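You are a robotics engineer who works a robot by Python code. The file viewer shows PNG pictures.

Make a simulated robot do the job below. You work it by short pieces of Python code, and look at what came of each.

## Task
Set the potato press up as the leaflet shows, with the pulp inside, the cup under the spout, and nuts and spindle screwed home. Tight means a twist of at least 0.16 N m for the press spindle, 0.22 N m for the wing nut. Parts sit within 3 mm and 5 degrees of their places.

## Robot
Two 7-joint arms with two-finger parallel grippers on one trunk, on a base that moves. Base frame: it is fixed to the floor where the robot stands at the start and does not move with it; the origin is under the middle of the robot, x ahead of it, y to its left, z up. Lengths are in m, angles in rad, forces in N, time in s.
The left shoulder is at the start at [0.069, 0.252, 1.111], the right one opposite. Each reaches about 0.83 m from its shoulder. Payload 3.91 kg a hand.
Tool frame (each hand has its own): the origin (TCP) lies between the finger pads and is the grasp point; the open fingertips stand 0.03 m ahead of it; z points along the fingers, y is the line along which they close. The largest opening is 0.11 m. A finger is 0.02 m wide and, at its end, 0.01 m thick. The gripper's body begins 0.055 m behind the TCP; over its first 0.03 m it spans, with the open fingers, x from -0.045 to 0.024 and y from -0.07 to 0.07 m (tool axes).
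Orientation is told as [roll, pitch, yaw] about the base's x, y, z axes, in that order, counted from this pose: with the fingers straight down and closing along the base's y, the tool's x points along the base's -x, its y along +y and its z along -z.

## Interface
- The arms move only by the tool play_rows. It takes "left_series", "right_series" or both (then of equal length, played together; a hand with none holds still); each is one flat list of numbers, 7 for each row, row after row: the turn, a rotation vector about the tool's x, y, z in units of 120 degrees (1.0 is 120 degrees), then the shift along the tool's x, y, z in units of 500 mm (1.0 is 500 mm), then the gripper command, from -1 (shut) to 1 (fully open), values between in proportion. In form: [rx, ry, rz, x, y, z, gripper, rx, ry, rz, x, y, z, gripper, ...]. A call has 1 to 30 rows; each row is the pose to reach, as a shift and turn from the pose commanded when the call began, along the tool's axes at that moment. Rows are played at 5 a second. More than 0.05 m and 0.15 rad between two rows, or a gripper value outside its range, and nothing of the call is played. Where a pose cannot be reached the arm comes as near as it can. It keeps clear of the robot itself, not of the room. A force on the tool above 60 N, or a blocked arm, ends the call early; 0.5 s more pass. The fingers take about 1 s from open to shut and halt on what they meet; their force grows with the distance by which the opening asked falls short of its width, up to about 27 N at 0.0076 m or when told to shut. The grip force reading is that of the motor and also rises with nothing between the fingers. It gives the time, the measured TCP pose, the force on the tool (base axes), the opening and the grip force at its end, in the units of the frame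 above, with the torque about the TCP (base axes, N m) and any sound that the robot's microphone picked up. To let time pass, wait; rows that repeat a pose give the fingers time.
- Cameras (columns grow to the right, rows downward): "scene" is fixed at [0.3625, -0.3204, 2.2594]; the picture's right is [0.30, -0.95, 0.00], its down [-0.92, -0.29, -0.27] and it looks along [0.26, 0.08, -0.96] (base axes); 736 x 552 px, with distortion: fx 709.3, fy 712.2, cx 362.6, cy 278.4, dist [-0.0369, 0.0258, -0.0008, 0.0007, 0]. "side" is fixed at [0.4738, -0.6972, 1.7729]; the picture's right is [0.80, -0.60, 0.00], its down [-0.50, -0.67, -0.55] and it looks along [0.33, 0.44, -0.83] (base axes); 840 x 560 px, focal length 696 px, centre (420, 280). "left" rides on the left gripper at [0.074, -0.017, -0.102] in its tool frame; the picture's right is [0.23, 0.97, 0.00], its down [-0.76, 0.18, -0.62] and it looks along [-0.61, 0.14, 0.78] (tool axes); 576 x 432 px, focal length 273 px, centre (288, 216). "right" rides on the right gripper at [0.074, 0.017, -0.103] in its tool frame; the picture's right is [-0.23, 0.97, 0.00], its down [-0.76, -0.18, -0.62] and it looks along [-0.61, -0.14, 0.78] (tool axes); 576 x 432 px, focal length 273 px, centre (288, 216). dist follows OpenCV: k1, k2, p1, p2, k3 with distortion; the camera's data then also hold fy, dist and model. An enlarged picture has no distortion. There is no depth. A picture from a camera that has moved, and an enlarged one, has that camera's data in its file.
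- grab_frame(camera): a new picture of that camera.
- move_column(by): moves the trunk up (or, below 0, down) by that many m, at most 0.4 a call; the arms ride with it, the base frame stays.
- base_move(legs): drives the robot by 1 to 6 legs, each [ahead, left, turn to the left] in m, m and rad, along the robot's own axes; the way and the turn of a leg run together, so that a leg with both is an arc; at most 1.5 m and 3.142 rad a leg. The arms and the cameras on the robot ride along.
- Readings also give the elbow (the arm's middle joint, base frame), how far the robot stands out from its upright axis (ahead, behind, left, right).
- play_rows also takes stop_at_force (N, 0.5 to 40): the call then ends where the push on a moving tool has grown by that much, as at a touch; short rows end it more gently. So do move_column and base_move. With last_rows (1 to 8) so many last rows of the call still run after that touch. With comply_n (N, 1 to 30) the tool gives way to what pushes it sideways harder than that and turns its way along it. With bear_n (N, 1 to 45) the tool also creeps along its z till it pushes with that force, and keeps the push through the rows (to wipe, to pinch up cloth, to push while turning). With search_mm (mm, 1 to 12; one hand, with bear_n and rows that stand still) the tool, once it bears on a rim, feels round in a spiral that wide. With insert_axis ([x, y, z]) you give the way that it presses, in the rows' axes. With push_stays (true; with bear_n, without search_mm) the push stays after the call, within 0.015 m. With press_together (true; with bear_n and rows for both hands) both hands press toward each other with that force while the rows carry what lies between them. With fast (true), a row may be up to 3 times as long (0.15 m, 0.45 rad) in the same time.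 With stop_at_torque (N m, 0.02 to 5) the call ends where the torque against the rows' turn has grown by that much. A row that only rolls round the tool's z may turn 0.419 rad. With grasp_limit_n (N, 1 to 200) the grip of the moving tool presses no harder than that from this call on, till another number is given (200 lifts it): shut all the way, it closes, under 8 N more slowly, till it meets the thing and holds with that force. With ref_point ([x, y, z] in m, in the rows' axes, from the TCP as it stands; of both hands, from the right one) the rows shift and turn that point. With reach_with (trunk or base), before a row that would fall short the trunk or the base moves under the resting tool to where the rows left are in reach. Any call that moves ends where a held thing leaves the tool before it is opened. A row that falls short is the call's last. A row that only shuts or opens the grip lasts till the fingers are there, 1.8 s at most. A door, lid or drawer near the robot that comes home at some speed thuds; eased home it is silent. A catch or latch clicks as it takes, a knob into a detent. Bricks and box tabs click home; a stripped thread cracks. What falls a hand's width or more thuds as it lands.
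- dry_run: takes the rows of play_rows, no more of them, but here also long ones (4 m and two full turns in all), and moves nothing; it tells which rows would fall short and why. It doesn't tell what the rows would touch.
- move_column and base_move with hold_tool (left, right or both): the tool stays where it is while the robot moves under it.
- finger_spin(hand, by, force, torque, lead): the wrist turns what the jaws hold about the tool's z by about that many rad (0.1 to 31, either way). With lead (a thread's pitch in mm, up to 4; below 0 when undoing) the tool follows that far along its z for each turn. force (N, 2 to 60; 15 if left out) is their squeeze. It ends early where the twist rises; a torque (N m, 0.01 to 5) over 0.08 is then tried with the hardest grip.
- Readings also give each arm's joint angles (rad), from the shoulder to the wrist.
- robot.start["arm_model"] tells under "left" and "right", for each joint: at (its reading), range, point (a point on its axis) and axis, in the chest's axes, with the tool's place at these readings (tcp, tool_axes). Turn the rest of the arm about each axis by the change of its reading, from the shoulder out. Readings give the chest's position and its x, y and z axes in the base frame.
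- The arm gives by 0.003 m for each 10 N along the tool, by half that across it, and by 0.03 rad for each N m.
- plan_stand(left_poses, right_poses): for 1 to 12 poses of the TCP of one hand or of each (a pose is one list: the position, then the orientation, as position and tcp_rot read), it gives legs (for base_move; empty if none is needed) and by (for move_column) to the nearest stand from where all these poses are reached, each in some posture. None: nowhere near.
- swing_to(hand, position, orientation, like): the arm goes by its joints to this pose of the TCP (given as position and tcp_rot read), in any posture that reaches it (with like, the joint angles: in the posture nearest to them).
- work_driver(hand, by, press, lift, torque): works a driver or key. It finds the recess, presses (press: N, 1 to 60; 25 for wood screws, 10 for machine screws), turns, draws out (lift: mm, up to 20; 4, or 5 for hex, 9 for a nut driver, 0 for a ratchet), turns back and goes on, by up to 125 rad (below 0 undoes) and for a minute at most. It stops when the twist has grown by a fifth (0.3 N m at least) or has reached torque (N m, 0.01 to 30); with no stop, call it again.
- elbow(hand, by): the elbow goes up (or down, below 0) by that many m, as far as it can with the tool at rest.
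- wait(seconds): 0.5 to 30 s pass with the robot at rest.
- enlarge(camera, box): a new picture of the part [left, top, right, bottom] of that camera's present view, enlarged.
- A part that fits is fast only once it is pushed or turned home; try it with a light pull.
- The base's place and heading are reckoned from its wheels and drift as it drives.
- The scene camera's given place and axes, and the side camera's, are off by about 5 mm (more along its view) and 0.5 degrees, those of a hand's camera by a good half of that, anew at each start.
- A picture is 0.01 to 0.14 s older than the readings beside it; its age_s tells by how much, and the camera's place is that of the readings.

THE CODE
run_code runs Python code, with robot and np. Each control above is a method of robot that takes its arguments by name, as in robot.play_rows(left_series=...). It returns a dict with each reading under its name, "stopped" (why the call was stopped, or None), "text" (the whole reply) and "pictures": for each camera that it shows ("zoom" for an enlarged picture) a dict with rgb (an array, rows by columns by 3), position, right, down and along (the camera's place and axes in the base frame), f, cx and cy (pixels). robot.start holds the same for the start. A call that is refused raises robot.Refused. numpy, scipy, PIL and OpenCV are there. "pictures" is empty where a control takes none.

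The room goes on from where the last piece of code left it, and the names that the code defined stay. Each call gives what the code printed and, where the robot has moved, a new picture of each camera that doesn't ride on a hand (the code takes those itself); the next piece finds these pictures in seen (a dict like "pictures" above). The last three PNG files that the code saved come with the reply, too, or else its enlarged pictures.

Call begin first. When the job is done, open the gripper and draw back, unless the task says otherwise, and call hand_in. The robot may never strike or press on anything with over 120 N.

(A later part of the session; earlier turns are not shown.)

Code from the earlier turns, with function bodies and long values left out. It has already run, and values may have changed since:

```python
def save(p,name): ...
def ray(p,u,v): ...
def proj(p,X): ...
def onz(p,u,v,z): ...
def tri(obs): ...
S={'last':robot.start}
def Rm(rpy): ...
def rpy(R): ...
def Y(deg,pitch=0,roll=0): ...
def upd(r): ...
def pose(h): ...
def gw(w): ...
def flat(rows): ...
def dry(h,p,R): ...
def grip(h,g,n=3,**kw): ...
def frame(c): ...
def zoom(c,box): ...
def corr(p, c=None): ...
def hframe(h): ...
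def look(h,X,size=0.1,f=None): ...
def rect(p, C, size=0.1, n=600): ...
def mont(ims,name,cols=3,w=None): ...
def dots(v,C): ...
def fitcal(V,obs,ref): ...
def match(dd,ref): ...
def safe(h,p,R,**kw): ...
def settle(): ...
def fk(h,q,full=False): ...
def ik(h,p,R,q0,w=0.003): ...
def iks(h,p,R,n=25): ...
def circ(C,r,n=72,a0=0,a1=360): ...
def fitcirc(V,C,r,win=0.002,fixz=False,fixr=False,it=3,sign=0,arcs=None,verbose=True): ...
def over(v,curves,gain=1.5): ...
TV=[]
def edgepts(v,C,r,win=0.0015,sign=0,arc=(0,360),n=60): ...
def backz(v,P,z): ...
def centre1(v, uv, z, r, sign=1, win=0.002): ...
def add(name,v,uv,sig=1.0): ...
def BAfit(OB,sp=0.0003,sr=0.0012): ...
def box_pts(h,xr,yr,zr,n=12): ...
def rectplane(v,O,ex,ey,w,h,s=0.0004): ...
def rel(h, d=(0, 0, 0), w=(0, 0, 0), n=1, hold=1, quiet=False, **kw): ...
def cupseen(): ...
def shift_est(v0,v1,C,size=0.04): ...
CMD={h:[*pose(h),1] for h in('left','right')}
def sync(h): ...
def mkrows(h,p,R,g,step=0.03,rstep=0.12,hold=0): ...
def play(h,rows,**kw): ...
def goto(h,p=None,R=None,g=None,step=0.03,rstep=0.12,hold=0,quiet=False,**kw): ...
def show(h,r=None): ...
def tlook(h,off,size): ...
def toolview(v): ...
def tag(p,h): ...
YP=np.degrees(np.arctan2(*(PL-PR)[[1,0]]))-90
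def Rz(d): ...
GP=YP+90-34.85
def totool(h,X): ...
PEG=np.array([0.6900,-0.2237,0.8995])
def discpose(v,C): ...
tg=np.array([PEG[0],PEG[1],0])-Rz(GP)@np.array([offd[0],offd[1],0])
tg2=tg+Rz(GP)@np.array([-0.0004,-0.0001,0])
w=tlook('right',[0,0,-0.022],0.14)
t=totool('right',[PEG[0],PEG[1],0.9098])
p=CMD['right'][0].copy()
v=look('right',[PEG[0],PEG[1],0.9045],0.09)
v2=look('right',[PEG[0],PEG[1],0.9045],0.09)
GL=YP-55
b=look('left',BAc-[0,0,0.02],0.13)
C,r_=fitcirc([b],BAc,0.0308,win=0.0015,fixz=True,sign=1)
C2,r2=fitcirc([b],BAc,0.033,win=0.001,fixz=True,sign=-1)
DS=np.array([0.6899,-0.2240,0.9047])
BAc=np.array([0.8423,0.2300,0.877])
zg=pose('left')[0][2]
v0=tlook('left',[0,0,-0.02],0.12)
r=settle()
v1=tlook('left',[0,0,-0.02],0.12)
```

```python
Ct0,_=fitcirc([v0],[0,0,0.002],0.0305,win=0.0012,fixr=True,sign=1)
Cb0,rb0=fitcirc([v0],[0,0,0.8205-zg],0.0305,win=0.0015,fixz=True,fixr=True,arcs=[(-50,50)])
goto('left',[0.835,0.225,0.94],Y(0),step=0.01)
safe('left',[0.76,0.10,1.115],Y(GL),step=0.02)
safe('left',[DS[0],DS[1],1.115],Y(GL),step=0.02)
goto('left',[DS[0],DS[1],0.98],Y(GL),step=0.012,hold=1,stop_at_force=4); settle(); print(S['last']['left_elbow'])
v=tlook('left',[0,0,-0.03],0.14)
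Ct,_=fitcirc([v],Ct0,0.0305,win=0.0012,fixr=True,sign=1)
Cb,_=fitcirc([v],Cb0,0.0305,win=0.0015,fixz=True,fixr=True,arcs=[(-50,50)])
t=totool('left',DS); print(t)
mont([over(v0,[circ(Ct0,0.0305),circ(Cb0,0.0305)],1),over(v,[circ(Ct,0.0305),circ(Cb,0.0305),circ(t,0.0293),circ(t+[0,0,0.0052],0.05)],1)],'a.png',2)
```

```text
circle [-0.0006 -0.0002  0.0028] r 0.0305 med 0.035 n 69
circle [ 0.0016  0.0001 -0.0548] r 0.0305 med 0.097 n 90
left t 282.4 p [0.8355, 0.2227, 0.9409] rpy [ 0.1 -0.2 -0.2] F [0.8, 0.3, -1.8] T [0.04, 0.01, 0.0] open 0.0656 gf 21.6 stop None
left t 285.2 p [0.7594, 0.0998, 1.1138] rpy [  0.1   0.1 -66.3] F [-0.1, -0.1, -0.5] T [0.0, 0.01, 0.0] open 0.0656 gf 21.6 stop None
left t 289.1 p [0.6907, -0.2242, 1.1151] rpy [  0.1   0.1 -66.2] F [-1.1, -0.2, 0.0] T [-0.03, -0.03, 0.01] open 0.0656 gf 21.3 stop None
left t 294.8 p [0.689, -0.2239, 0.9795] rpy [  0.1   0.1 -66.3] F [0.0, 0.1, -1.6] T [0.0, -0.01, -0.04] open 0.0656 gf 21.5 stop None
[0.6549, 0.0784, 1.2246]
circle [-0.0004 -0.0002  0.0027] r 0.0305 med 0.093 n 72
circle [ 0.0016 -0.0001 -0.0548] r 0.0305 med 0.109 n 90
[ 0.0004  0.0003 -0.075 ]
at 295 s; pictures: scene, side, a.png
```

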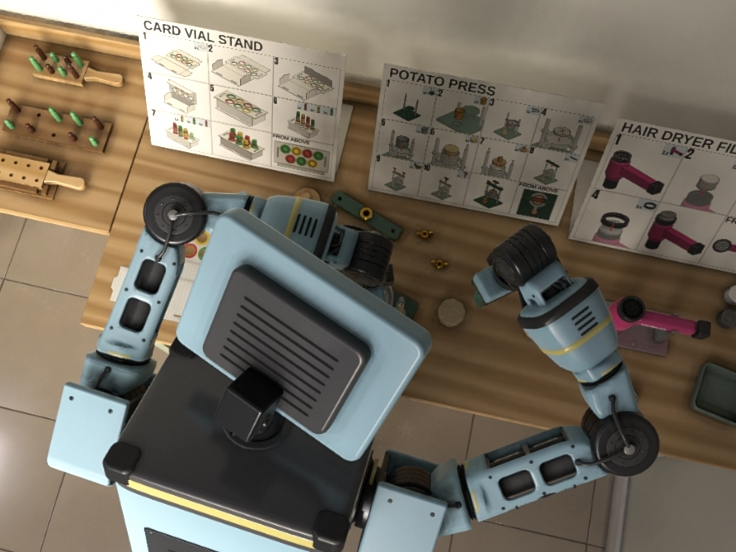

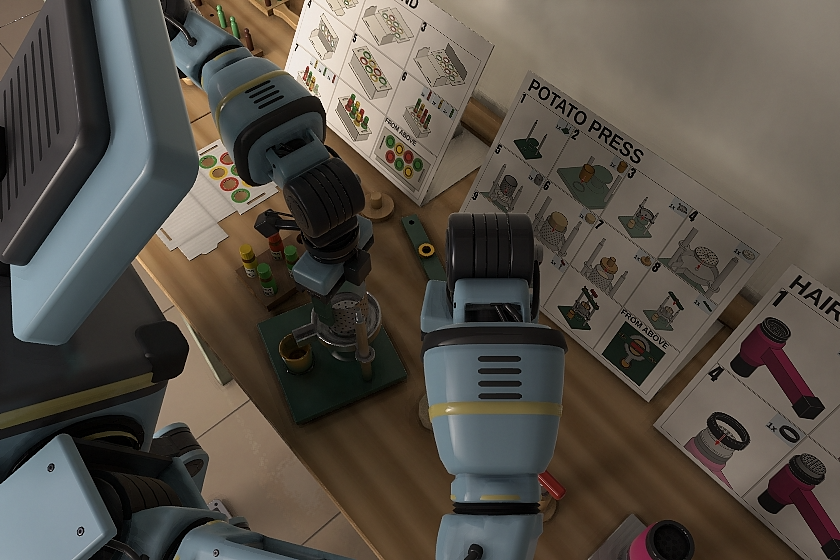

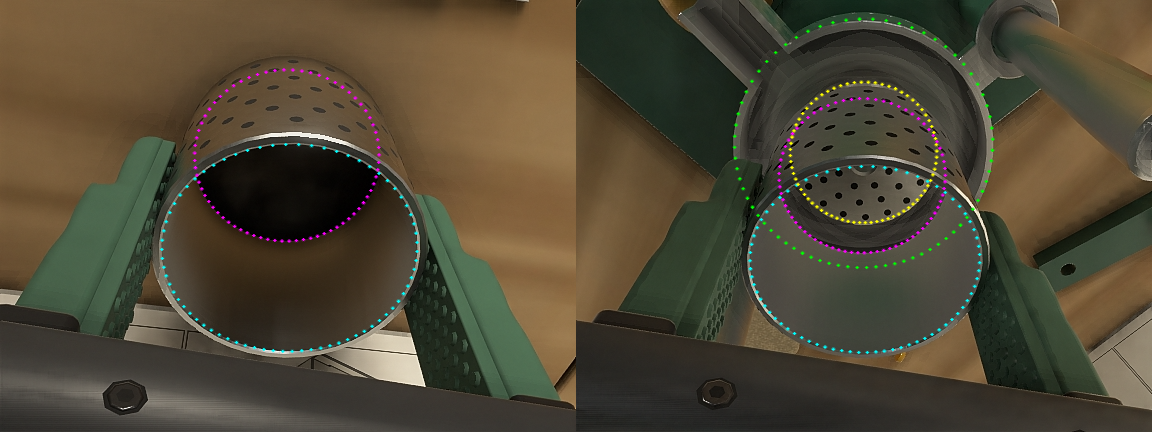

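```python
goto('left',[DS[0],DS[1],0.965],Y(GL),step=0.004,hold=1,stop_at_force=3); settle()
v=tlook('left',[0,0,-0.04],0.14); t=totool('left',DS)
C,_=fitcirc([v],t+[0,0,0.0052],0.05,win=0.0015,fixr=True,fixz=True,arcs=[(130,230)]); print(t)
r=goto('left',[DS[0],DS[1],0.945],Y(GL),step=0.0015,hold=1,stop_at_force=3); r=settle(); show('left')
v2=tlook('left',[0,0,-0.03],0.14); t=totool('left',DS)
mont([over(v,[circ(C,0.05)],1),over(v2,[circ(t,0.0293),circ(t+[0,0,0.0052],0.05)],1)],'a.png',2)
```

```text
left t 296.6 p [0.6915, -0.2243, 0.965] rpy [  0.1   0.  -66.3] F [-0.2, 0.5, -1.1] T [0.05, -0.02, 0.01] open 0.0656 gf 21.4 stop None
circle [ 0.0002 -0.0023 -0.0551] r 0.05 med 0.201 n 62
[-0.0006 -0.0016 -0.0603]
left t 300.2 p [0.6906, -0.2248, 0.9494] rpy [  0.1   0.  -66.2] F [-0.2, -0.3, 0.0] T [-0.03, -0.01, 0.02] open 0.0656 gf 22.6 stop stopped in row 13 (left hand): the force on the tool changed by as much as was asked; the commanded pose now lies on the row's line, as far along as the tool got
left t 300.7 p [0.6906, -0.2248, 0.9494] rpy [  0.1   0.  -66.2] F [0.3, 0.4, 0.5] T [-0.06, -0.03, -0.01] open 0.0656 gf 21.5 stop None
at 301 s; pictures: scene, side, a.png
```

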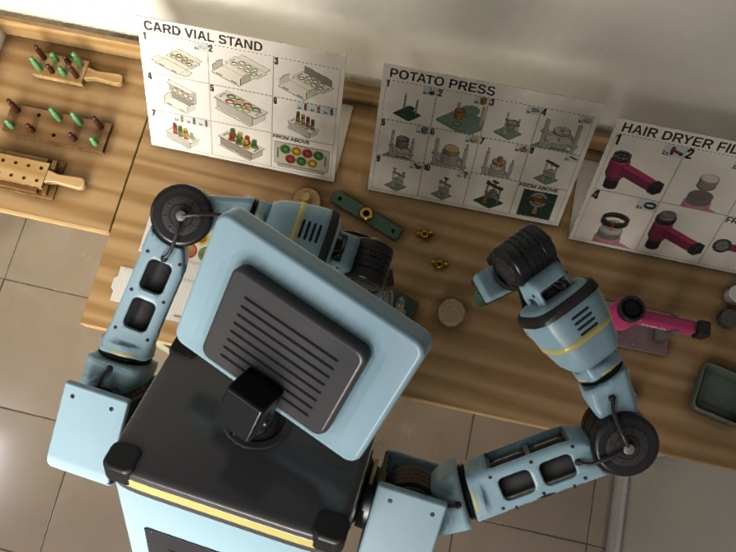

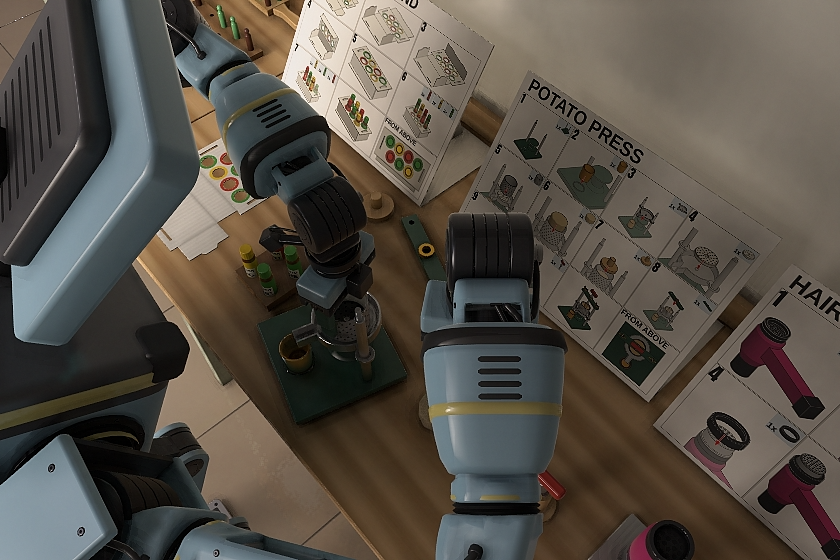

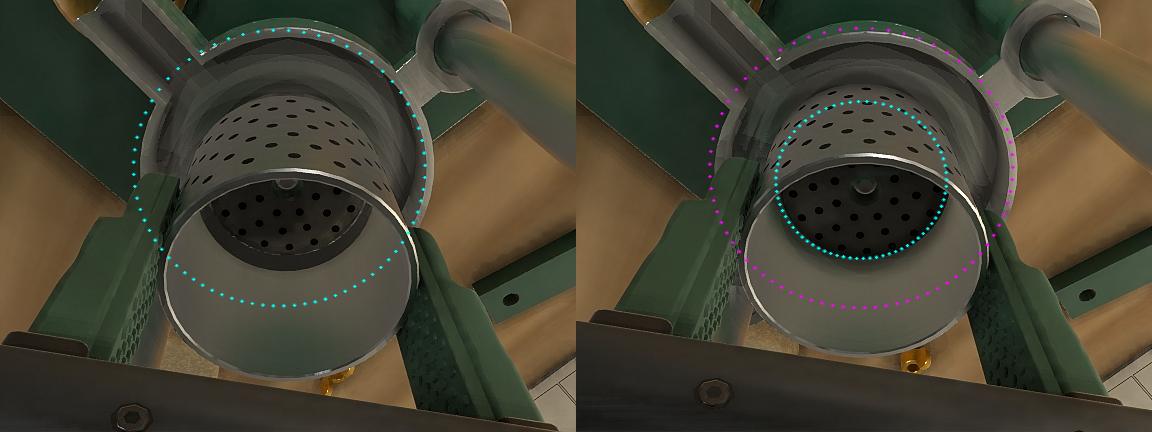

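```python
grip('left',gw(0.08),n=3)
p=CMD['left'][0].copy()
goto('left',[p[0],p[1],1.0],Y(GL),step=0.006,hold=1,stop_at_force=4); settle()
b1=look('left',[DS[0],DS[1],0.93],0.13)
goto('left',[p[0],p[1],1.11],Y(GL),step=0.015,hold=1); settle()
b2=look('left',[DS[0],DS[1],0.93],0.13)
BS,r_=fitcirc([b1,b2],[DS[0],DS[1],0.952],0.0305,win=0.0012,sign=1,fixr=True)
safe('left',[0.80,0.0,1.08],Y(-20))
PUc=np.array([0.727,-0.393,0.844])
PV=[]
for p,R in [([0.727,-0.43,0.93],Y(90)),([0.727,-0.40,0.91],Y(GP))]:
    if safe('right',p,R,g=gw(0.09),step=0.02,hold=1) is None: continue
    settle(); PV.append(look('right',PUc-[0,0,0.01],0.09))
mont([over(b,[circ(BS,0.0305),circ(DS,0.0293)],1) for b in(b1,b2)]+[over(v,[circ(PUc,0.0275,36),circ([PUc[0],PUc[1],0.8205],0.0275,36)],1.6) for v in PV],'a.png',2)
```

```text
left t 301.6 p [0.6906, -0.2248, 0.9494] rpy [  0.2  -0.1 -66.6] F [-0.6, 1.3, 0.0] T [0.01, 0.03, 0.0] open 0.0796 gf 0.0 stop None
left t 304.1 p [0.6897, -0.2217, 0.9986] rpy [ -0.3   0.1 -66.7] F [-0.5, -0.5, -0.1] T [0.0, -0.03, 0.02] open 0.0796 gf 0.0 stop None
left t 306.9 p [0.69, -0.2268, 1.1101] rpy [ -0.3   0.1 -66.7] F [0.2, 0.5, 0.8] T [0.01, 0.0, -0.03] open 0.0796 gf 0.1 stop None
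circle [ 0.69   -0.2231  0.954 ] r 0.0305 med 0.201 n 127
left t 309.6 p [0.7991, 0.0021, 1.081] rpy [ -0.2   0.1 -20. ] F [0.0, 1.0, -0.2] T [0.0, -0.01, -0.05] open 0.0796 gf 0.0 stop None
right t 311.7 p [0.7258, -0.4266, 0.929] rpy [ 0.1  0.2 90.1] F [-0.7, -0.3, 0.3] T [0.01, 0.01, 0.0] open 0.0902 gf 0.1 stop None
right t 314.0 p [0.7269, -0.3995, 0.9111] rpy [-0.4 -0.2 43.4] F [0.4, 0.4, 0.4] T [0.01, -0.02, -0.04] open 0.0902 gf 0.0 stop None
at 315 s; pictures: scene, side, a.png
```

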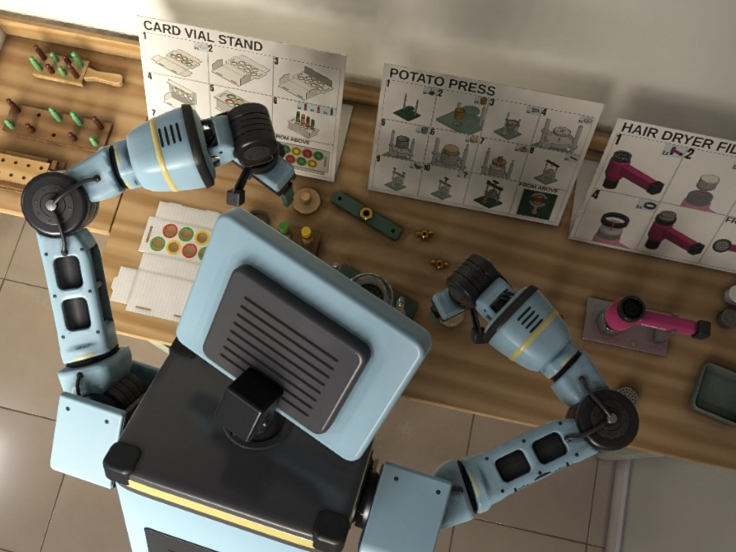

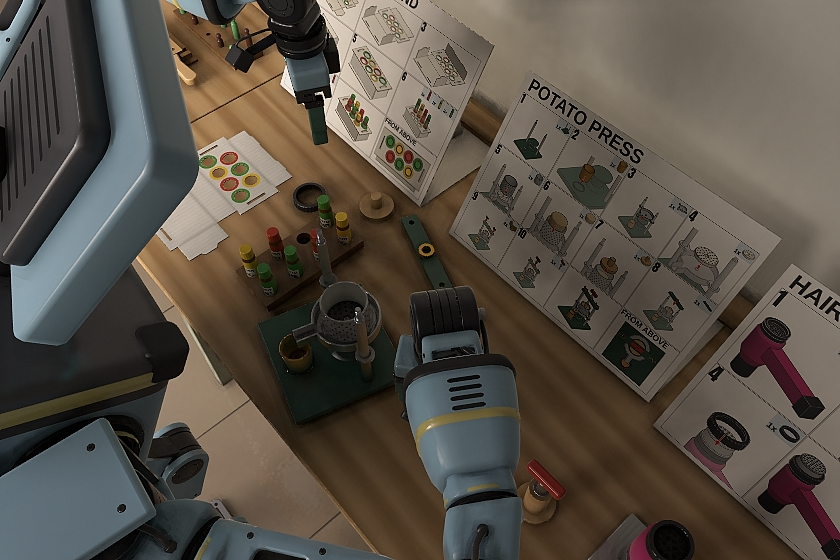

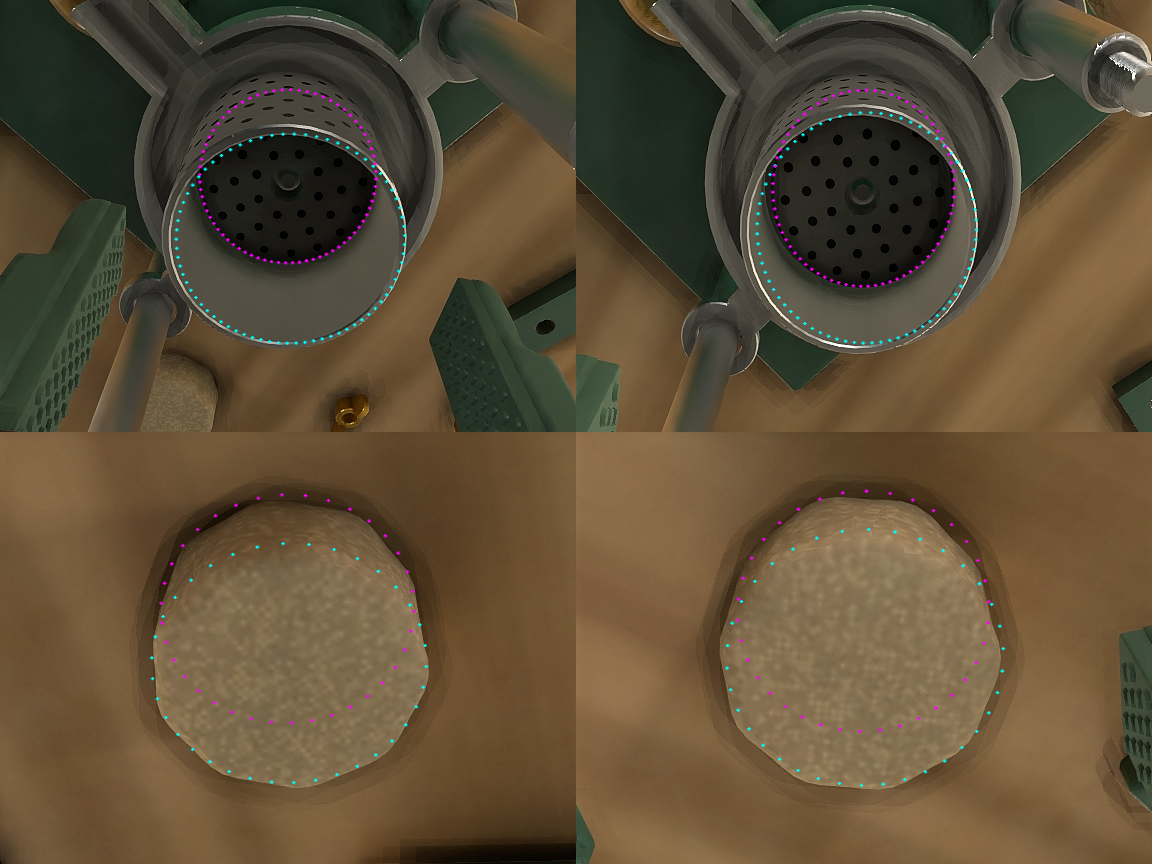

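```python
PUc=np.array([0.7277,-0.3928,0.845])
mont([rect(v,PUc,0.09,450) for v in PV+[corr(TV[0]['pulp']),corr(TV[3]['pulp'])]],'b.png',2)
goto('right',[PUc[0],PUc[1],0.8635],Y(GP),g=gw(0.075),step=0.006,hold=1,stop_at_force=4)
grip('right',-1,n=5,grasp_limit_n=14); settle(); zg=pose('right')[0][2]
v0=tlook('right',[0,0,-0.03],0.1)
goto('right',[PUc[0],PUc[1],0.870],Y(GP),step=0.002,hold=1); r=settle(); show('right'); print(r['right_mean force'])
v1=tlook('right',[0,0,-0.03],0.1)
mont([v0,v1],'a.png',2)
```

```text
right t 316.8 p [0.7277, -0.3922, 0.8645] rpy [-0.3  0.  43.5] F [-0.2, 0.3, -0.2] T [0.05, 0.0, -0.02] open 0.0744 gf 0.2 stop None
right t 318.7 p [0.7279, -0.3923, 0.8645] rpy [ 0.2  0.1 43.7] F [-0.6, 0.3, 0.5] T [0.0, -0.02, -0.03] open 0.055 gf 11.9 stop None
right t 320.3 p [0.7268, -0.3939, 0.8696] rpy [ 0.2 -0.1 43.7] F [-1.0, 0.3, 0.1] T [-0.02, -0.01, -0.03] open 0.055 gf 11.9 stop None
right t 320.8 p [0.7267, -0.394, 0.8694] rpy [ 0.2  0.1 43.7] F [-0.2, 0.5, -0.6] T [-0.01, -0.04, -0.02] open 0.055 gf 11.9 stop None
[-0.16, -0.1, -0.86]
at 321 s; pictures: scene, side, b.png, a.png
```

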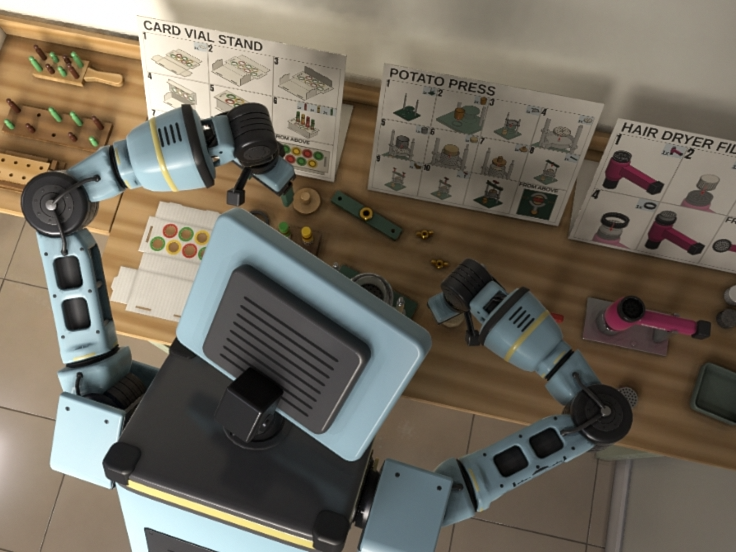

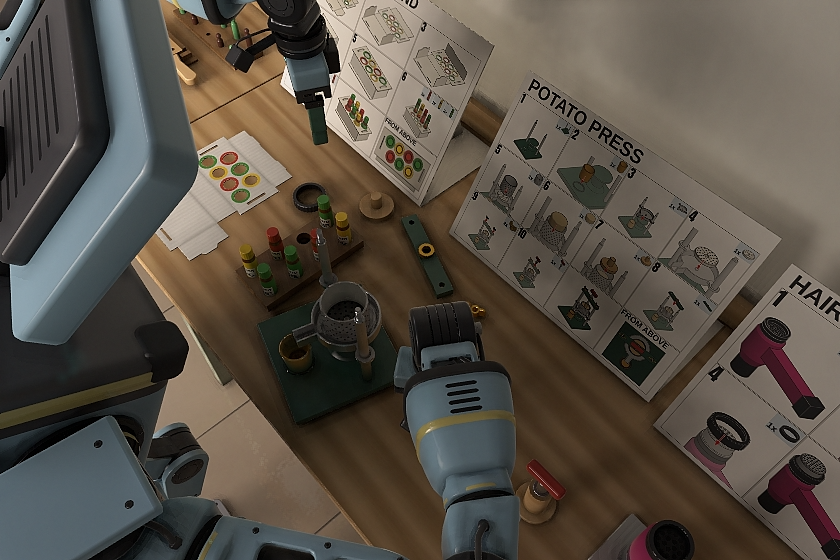

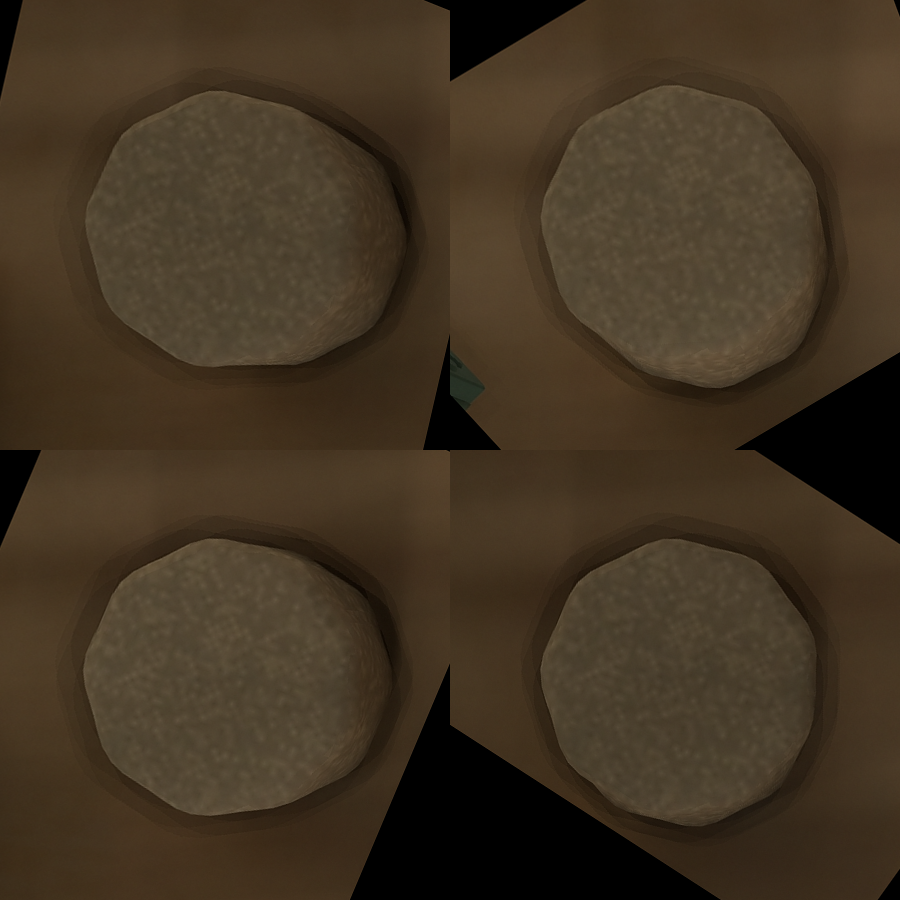

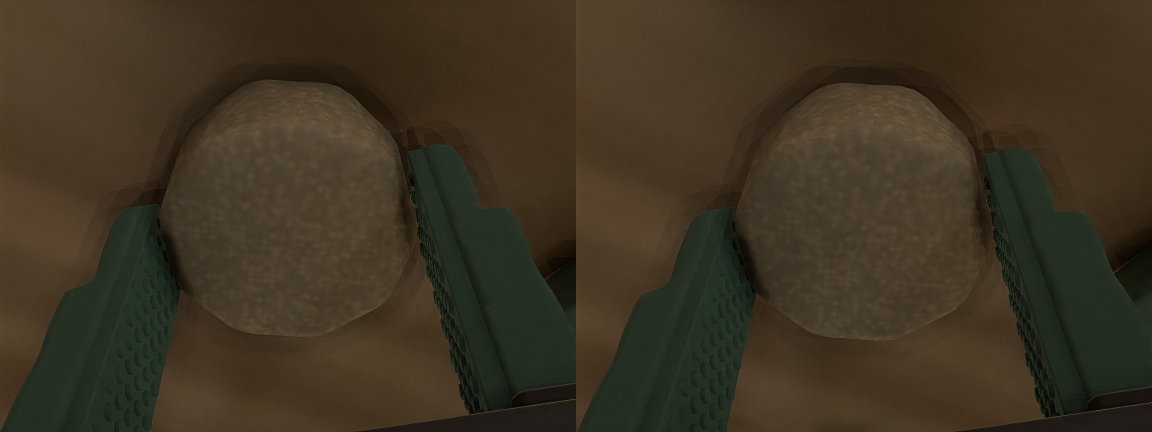

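```python
goto('right',[PUc[0],PUc[1],0.90],Y(GP),step=0.005)
r=goto('right',[PUc[0],PUc[1],1.10],Y(GP),step=0.012)
if not r['stopped']:
    r=safe('right',[DS[0],DS[1],1.10],Y(GP),step=0.012)
    goto('right',[DS[0],DS[1],1.008],Y(GP),step=0.01,hold=1,stop_at_force=3); settle()
v=tlook('right',[0,0,-0.04],0.12); t=totool('right',[DS[0],DS[1],0.952]); print(t)
C,_=fitcirc([v],t,0.033,win=0.0015,fixr=True,fixz=True,arcs=[(120,240)])
mont([over(v,[circ(C,0.033),circ([0,0,-0.0205],0.0275),circ([0,0,-0.042],0.0275)],1.5),rect(v,[0,0,-0.0205],0.09,432)],'a.png',2)
```

```text
right t 322.5 p [0.7294, -0.3937, 0.9003] rpy [ 0.2 -0.1 43.7] F [-0.3, -0.6, -0.2] T [0.01, 0.01, 0.01] open 0.055 gf 12.1 stop None
right t 326.4 p [0.7289, -0.3919, 1.1017] rpy [ 0.2  0.1 43.7] F [0.6, -0.1, -0.7] T [-0.01, -0.04, 0.01] open 0.055 gf 11.9 stop None
right t 329.9 p [0.6895, -0.2247, 1.1002] rpy [ 0.2  0.1 43.7] F [0.2, -0.4, -1.0] T [0.0, 0.0, -0.01] open 0.055 gf 11.7 stop None
right t 333.9 p [0.6894, -0.2245, 1.0065] rpy [ 0.3  0.1 43.7] F [0.6, -0.1, -1.1] T [0.02, -0.01, -0.05] open 0.055 gf 12.4 stop None
[ 0.0005 -0.0001 -0.055 ]
circle [ 0.0013 -0.0011 -0.055 ] r 0.033 med 0.158 n 72
at 334 s; pictures: scene, side, a.png
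```

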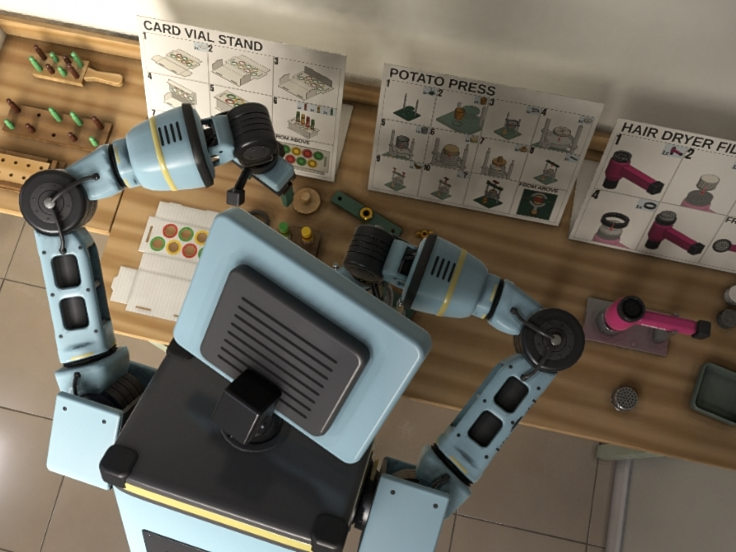

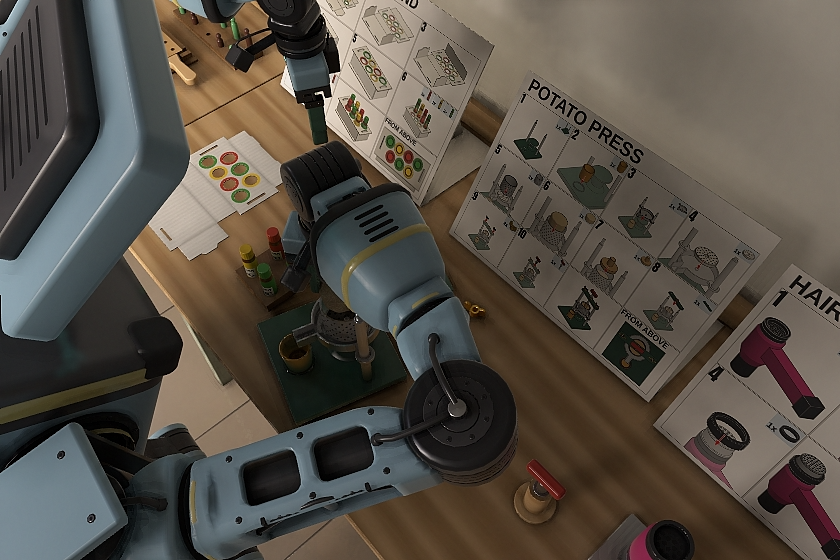

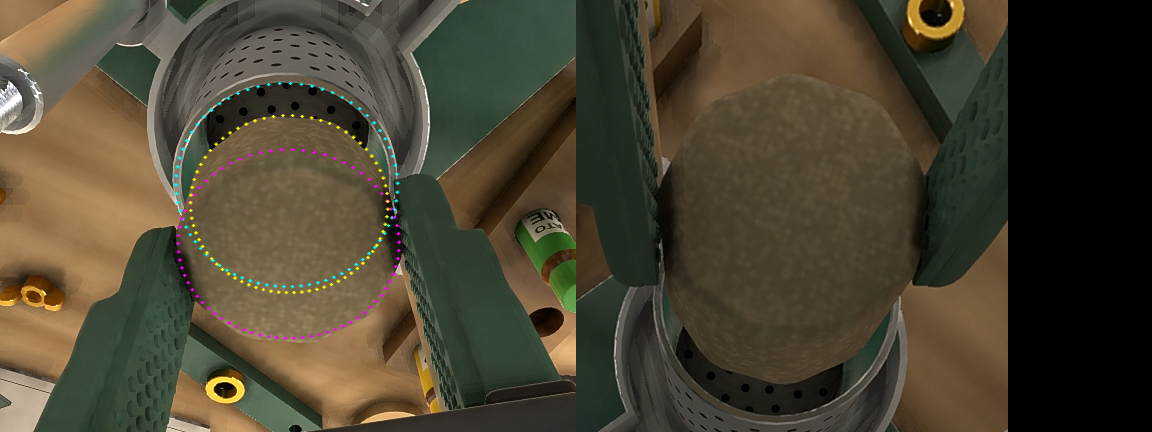

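```python
C,_=fitcirc([v],t,0.0305,win=0.0015,fixr=True,fixz=True,sign=1,arcs=[(120,240)])
r=goto('right',[DS[0],DS[1],0.9835],Y(GP),step=0.002,hold=1,stop_at_force=2.5); settle(); show('right')
v=tlook('right',[0,0,-0.03],0.12); t=totool('right',[DS[0],DS[1],0.952]); print(t)
mont([over(v,[circ(t,0.033),circ(t,0.0305)],1.5),zoom('side',[290,270,400,380])],'a.png',2,w=576)
```

```text
circle [-0.0002  0.0007 -0.055 ] r 0.0305 med 0.257 n 62
right t 337.4 p [0.6901, -0.2236, 0.9838] rpy [ 0.2  0.1 43.7] F [0.2, -0.1, -0.4] T [0.02, 0.01, -0.01] open 0.055 gf 11.9 stop None
right t 337.9 p [0.69, -0.2236, 0.9839] rpy [ 0.2  0.1 43.7] F [0.3, 0.2, -0.9] T [0.01, 0.01, -0.02] open 0.055 gf 11.7 stop None
[-0.0003 -0.0003 -0.0319]
at 338 s; pictures: scene, side, a.png
```

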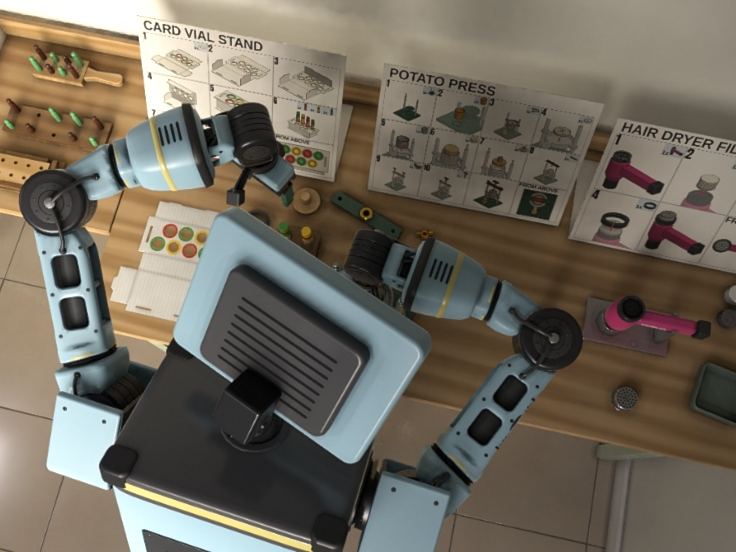

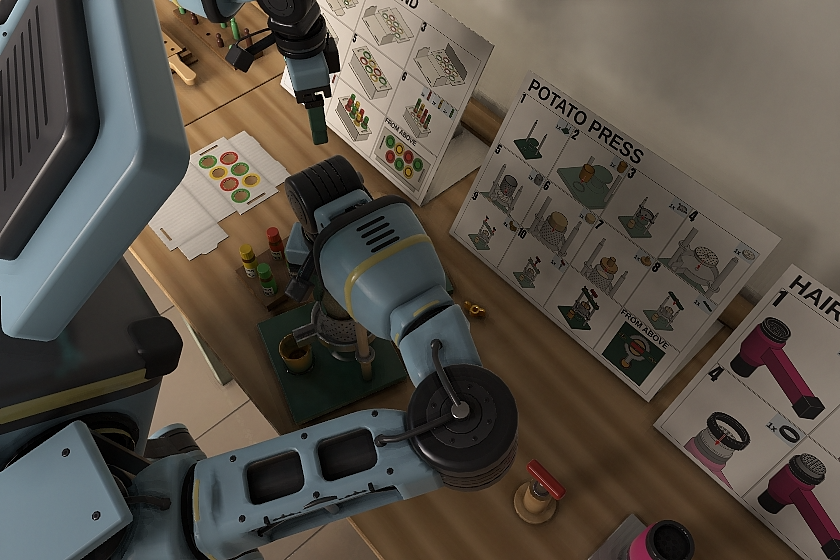

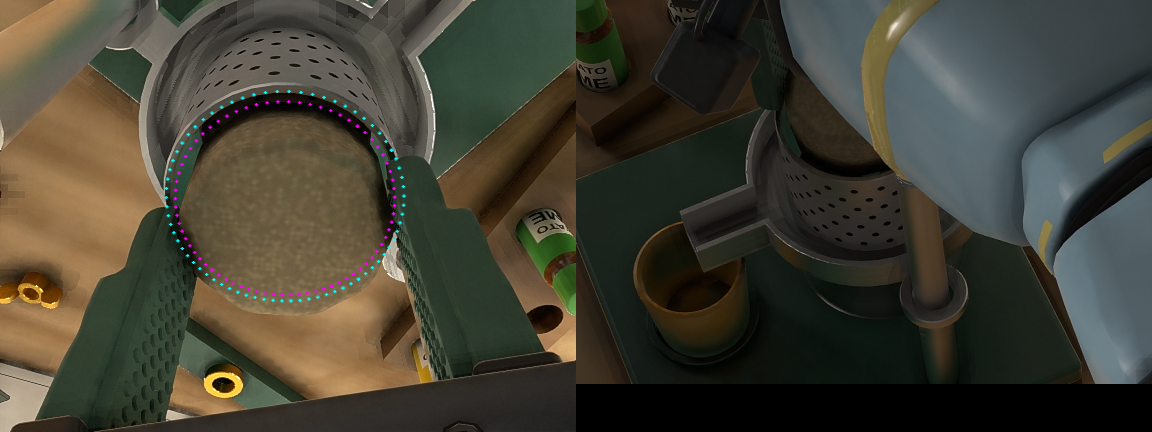

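```python
r=goto('right',[DS[0]-0.0004,DS[1]-0.0003,0.9820],Y(GP),step=0.001,hold=1,stop_at_force=2)
r=grip('right',gw(0.064),n=4); settle(); show('right')
p=CMD['right'][0].copy()
goto('right',[p[0],p[1],1.02],Y(GP),step=0.006,hold=1,stop_at_force=4); settle()
b1=look('right',[DS[0],DS[1],0.935],0.12)
goto('right',[p[0],p[1],1.10],Y(GP),step=0.015,hold=1); settle()
b2=look('right',[DS[0],DS[1],0.935],0.12)
BS,r_=fitcirc([b1,b2],[DS[0],DS[1],0.952],0.0305,win=0.0012,sign=1,fixr=True)
mont([over(b,[circ(BS,0.0305),circ([DS[0],DS[1],0.929],0.0275,36)],1.4) for b in(b1,b2)],'a.png',2)
safe('right',[0.74,-0.45,1.09],Y(GP))
```

```text
right t 338.7 p [0.6919, -0.2254, 0.982] rpy [-0.3  0.3 43.6] F [0.7, -0.9, -1.0] T [0.05, -0.02, 0.0] open 0.055 gf 11.2 stop None
right t 339.9 p [0.6917, -0.2255, 0.982] rpy [-0.5 -0.3 43.5] F [-0.6, -0.2, -0.3] T [0.0, 0.0, -0.01] open 0.0642 gf 0.1 stop None
right t 340.4 p [0.6917, -0.2255, 0.982] rpy [-0.5 -0.3 43.5] F [0.0, -0.5, 0.1] T [-0.01, 0.01, -0.01] open 0.0642 gf 0.0 stop None
right t 342.4 p [0.6895, -0.223, 1.0204] rpy [-0.5 -0.3 43.5] F [-0.7, 0.1, -0.3] T [-0.03, -0.01, 0.04] open 0.0642 gf 0.1 stop None
right t 344.5 p [0.6869, -0.2237, 1.0998] rpy [-0.3  0.1 44.1] F [0.7, 0.5, -1.0] T [0.01, -0.01, 0.0] open 0.0642 gf 0.0 stop None
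circle [ 0.6892 -0.2258  0.9533] r 0.0305 med 0.19 n 103
right t 347.2 p [0.7412, -0.4507, 1.0895] rpy [-0.1  0.1 43.9] F [0.0, 0.9, 0.6] T [-0.01, 0.02, 0.01] open 0.0642 gf 0.1 stop None
at 347 s; pictures: scene, side, a.png
```

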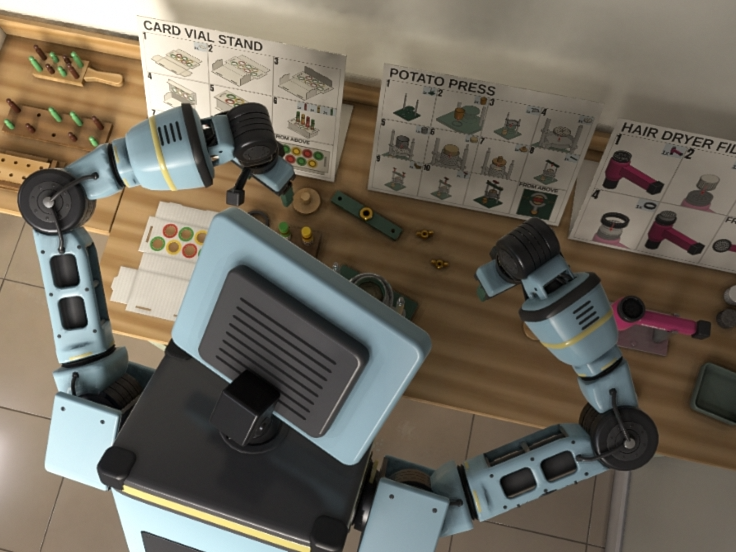

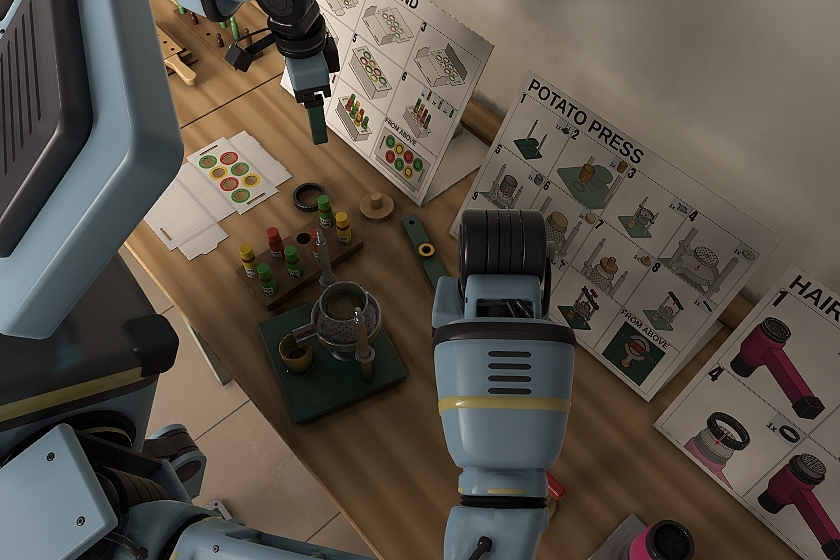

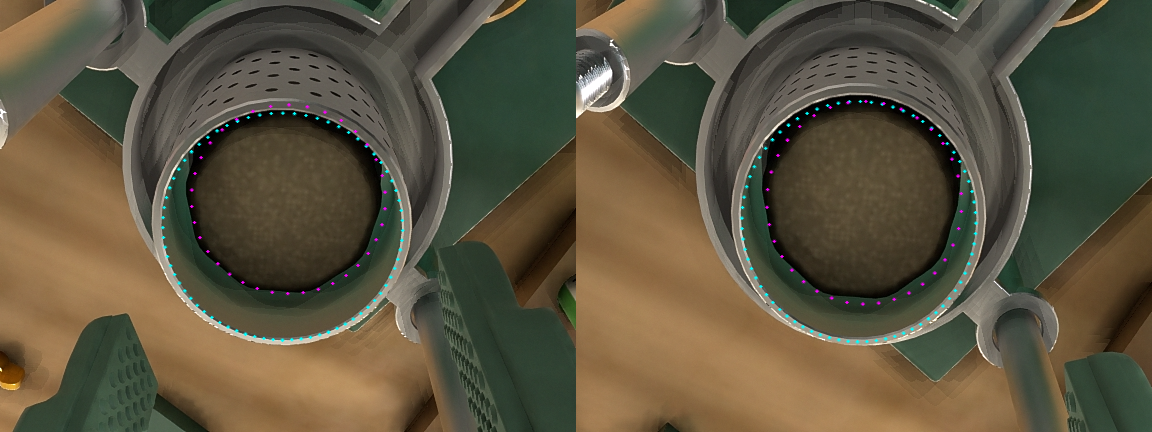

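```python
PTc=np.array([0.8746,-0.0272,0.858])
safe('left',[0.86,-0.02,0.99],Y(-10),g=gw(0.04))
safe('left',[PTc[0],PTc[1],0.91],Y(-10),step=0.012,hold=1); settle()
v=look('left',PTc-[0,0,0.02],0.1)
Ck,rk=fitcirc([v],PTc,0.0087,win=0.0012,fixz=True); Cp,rp_=fitcirc([v],[PTc[0],PTc[1],0.832],0.029,win=0.0012,fixz=True)
mont([hframe('left'),over(v,[circ(Ck,rk,24),circ(Cp,rp_),circ([Cp[0],Cp[1],0.8205],rp_)],1)],'a.png',2)
```

```text
left t 348.5 p [0.8599, -0.0177, 0.9911] rpy [  0.1   0.1 -10.1] F [0.0, 0.9, -0.8] T [-0.04, -0.01, 0.03] open 0.0409 gf 0.0 stop None
left t 350.3 p [0.8749, -0.0276, 0.9124] rpy [  0.1   0.  -10.1] F [-0.6, 0.1, -0.3] T [0.0, 0.04, 0.0] open 0.0409 gf 0.1 stop None
circle [ 0.8751 -0.0277  0.858 ] r 0.0092 med 0.151 n 90
circle [ 0.8747 -0.0275  0.832 ] r 0.02986 med 0.061 n 85
at 351 s; pictures: scene, side, a.png
```

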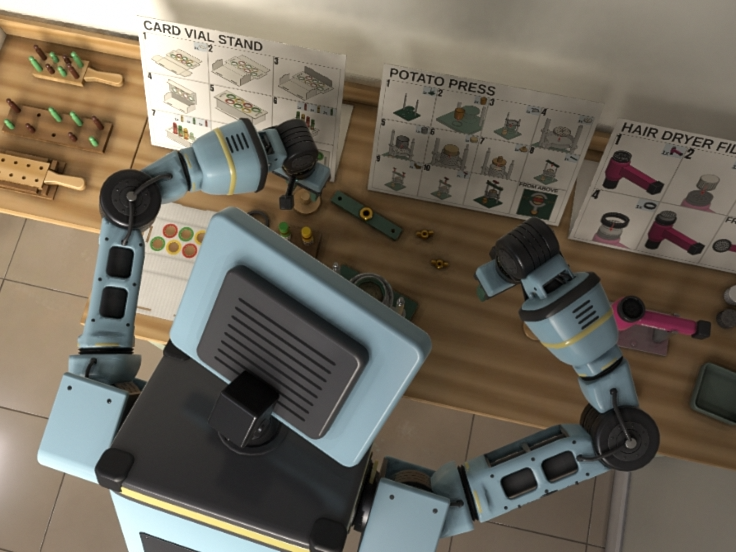

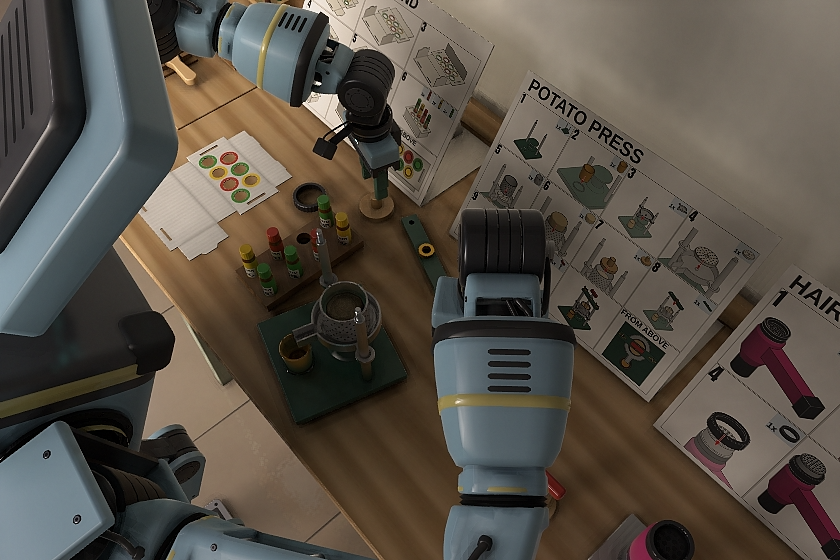

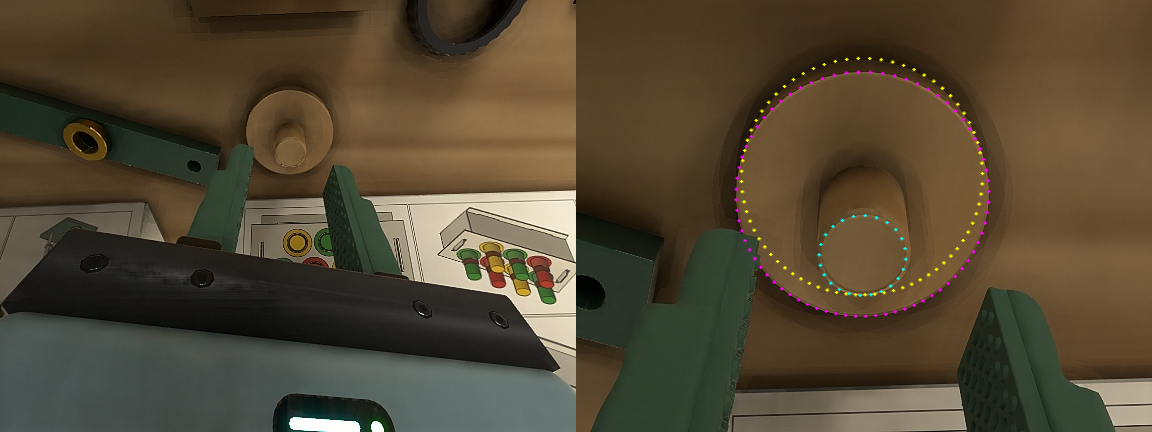

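```python
PTc=np.array([0.8748,-0.0274,0.858])
goto('left',[PTc[0],PTc[1],0.866],Y(-10),step=0.006,hold=1,stop_at_force=4)
grip('left',-1,n=5,grasp_limit_n=22); settle(); zg=pose('left')[0][2]
v0=tlook('left',[0,0,-0.03],0.1)
goto('left',[PTc[0],PTc[1],0.878],Y(-10),step=0.003,hold=1); r=settle(); show('left'); print(r['left_mean force'])
v1=tlook('left',[0,0,-0.03],0.1)
zp=0.832-zg
C0,r0=fitcirc([v0],[0,0,zp],0.0297,win=0.0015,fixz=True); C1,r1=fitcirc([v1],[0,0,zp],0.0297,win=0.0015,fixz=True)
if r['left_opening']>0.015 and np.linalg.norm(C1-C0)<0.001:
    goto('left',[0.87,-0.03,0.96],Y(-10),step=0.01)
    safe('left',[0.80,-0.08,1.11],Y(GL),step=0.02)
    safe('left',[DS[0],DS[1],1.11],Y(GL),step=0.02)
    goto('left',[DS[0],DS[1],1.025],Y(GL),step=0.012,hold=1,stop_at_force=4); settle()
v=tlook('left',[0,0,-0.05],0.13); t=totool('left',[DS[0],DS[1],0.952]); print(t)
C2,r2=fitcirc([v],C1,0.0297,win=0.0015,fixz=True)
mont([over(v0,[circ(C0,r0)],1),over(v,[circ(C2,r2),circ(t,0.0305),circ(t,0.033)],1)],'a.png',2)
```

```text
left t 353.0 p [0.8759, -0.0276, 0.867] rpy [  0.1   0.  -10.1] F [0.3, 0.6, 0.7] T [0.03, 0.0, -0.01] open 0.0409 gf 0.2 stop None
left t 354.7 p [0.8763, -0.029, 0.8668] rpy [  0.1   0.  -10.1] F [0.7, -0.3, -0.3] T [0.04, -0.02, 0.0] open 0.0188 gf 21.4 stop None
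left t 356.5 p [0.8757, -0.0285, 0.8791] rpy [  0.1   0.  -10.1] F [-0.2, 0.0, -0.5] T [-0.01, 0.01, 0.0] open 0.0188 gf 21.6 stop None
left t 357.0 p [0.8757, -0.0285, 0.8791] rpy [  0.1   0.  -10.1] F [0.3, -0.4, 0.2] T [0.0, 0.0, 0.01] open 0.0188 gf 21.4 stop None
[0.14, 0.21, -0.42]
circle [-0.0013  0.0001 -0.0348] r 0.02998 med 0.066 n 79
circle [-0.0014  0.0002 -0.0348] r 0.02995 med 0.095 n 74
left t 359.2 p [0.8706, -0.0284, 0.9602] rpy [  0.1   0.1 -10.1] F [0.1, 0.1, 0.2] T [0.0, -0.01, 0.02] open 0.0188 gf 21.4 stop None
left t 361.6 p [0.7997, -0.0807, 1.1122] rpy [  0.1  -0.1 -66.1] F [0.3, -0.7, -0.2] T [0.0, 0.01, 0.02] open 0.0188 gf 21.1 stop None
left t 364.0 p [0.6909, -0.2242, 1.1097] rpy [  0.2  -0.1 -66. ] F [-0.3, -0.4, -0.3] T [-0.01, 0.01, -0.02] open 0.0188 gf 21.3 stop None
left t 367.8 p [0.6883, -0.2235, 1.025] rpy [  0.1  -0.1 -66.6] F [0.0, -0.7, -0.4] T [-0.01, 0.05, -0.03] open 0.0188 gf 20.8 stop None
[ 0.0012  0.001  -0.0731]
circle [-0.0014  0.0002 -0.0348] r 0.0299 med 0.068 n 77
at 368 s; pictures: scene, side, a.png
```

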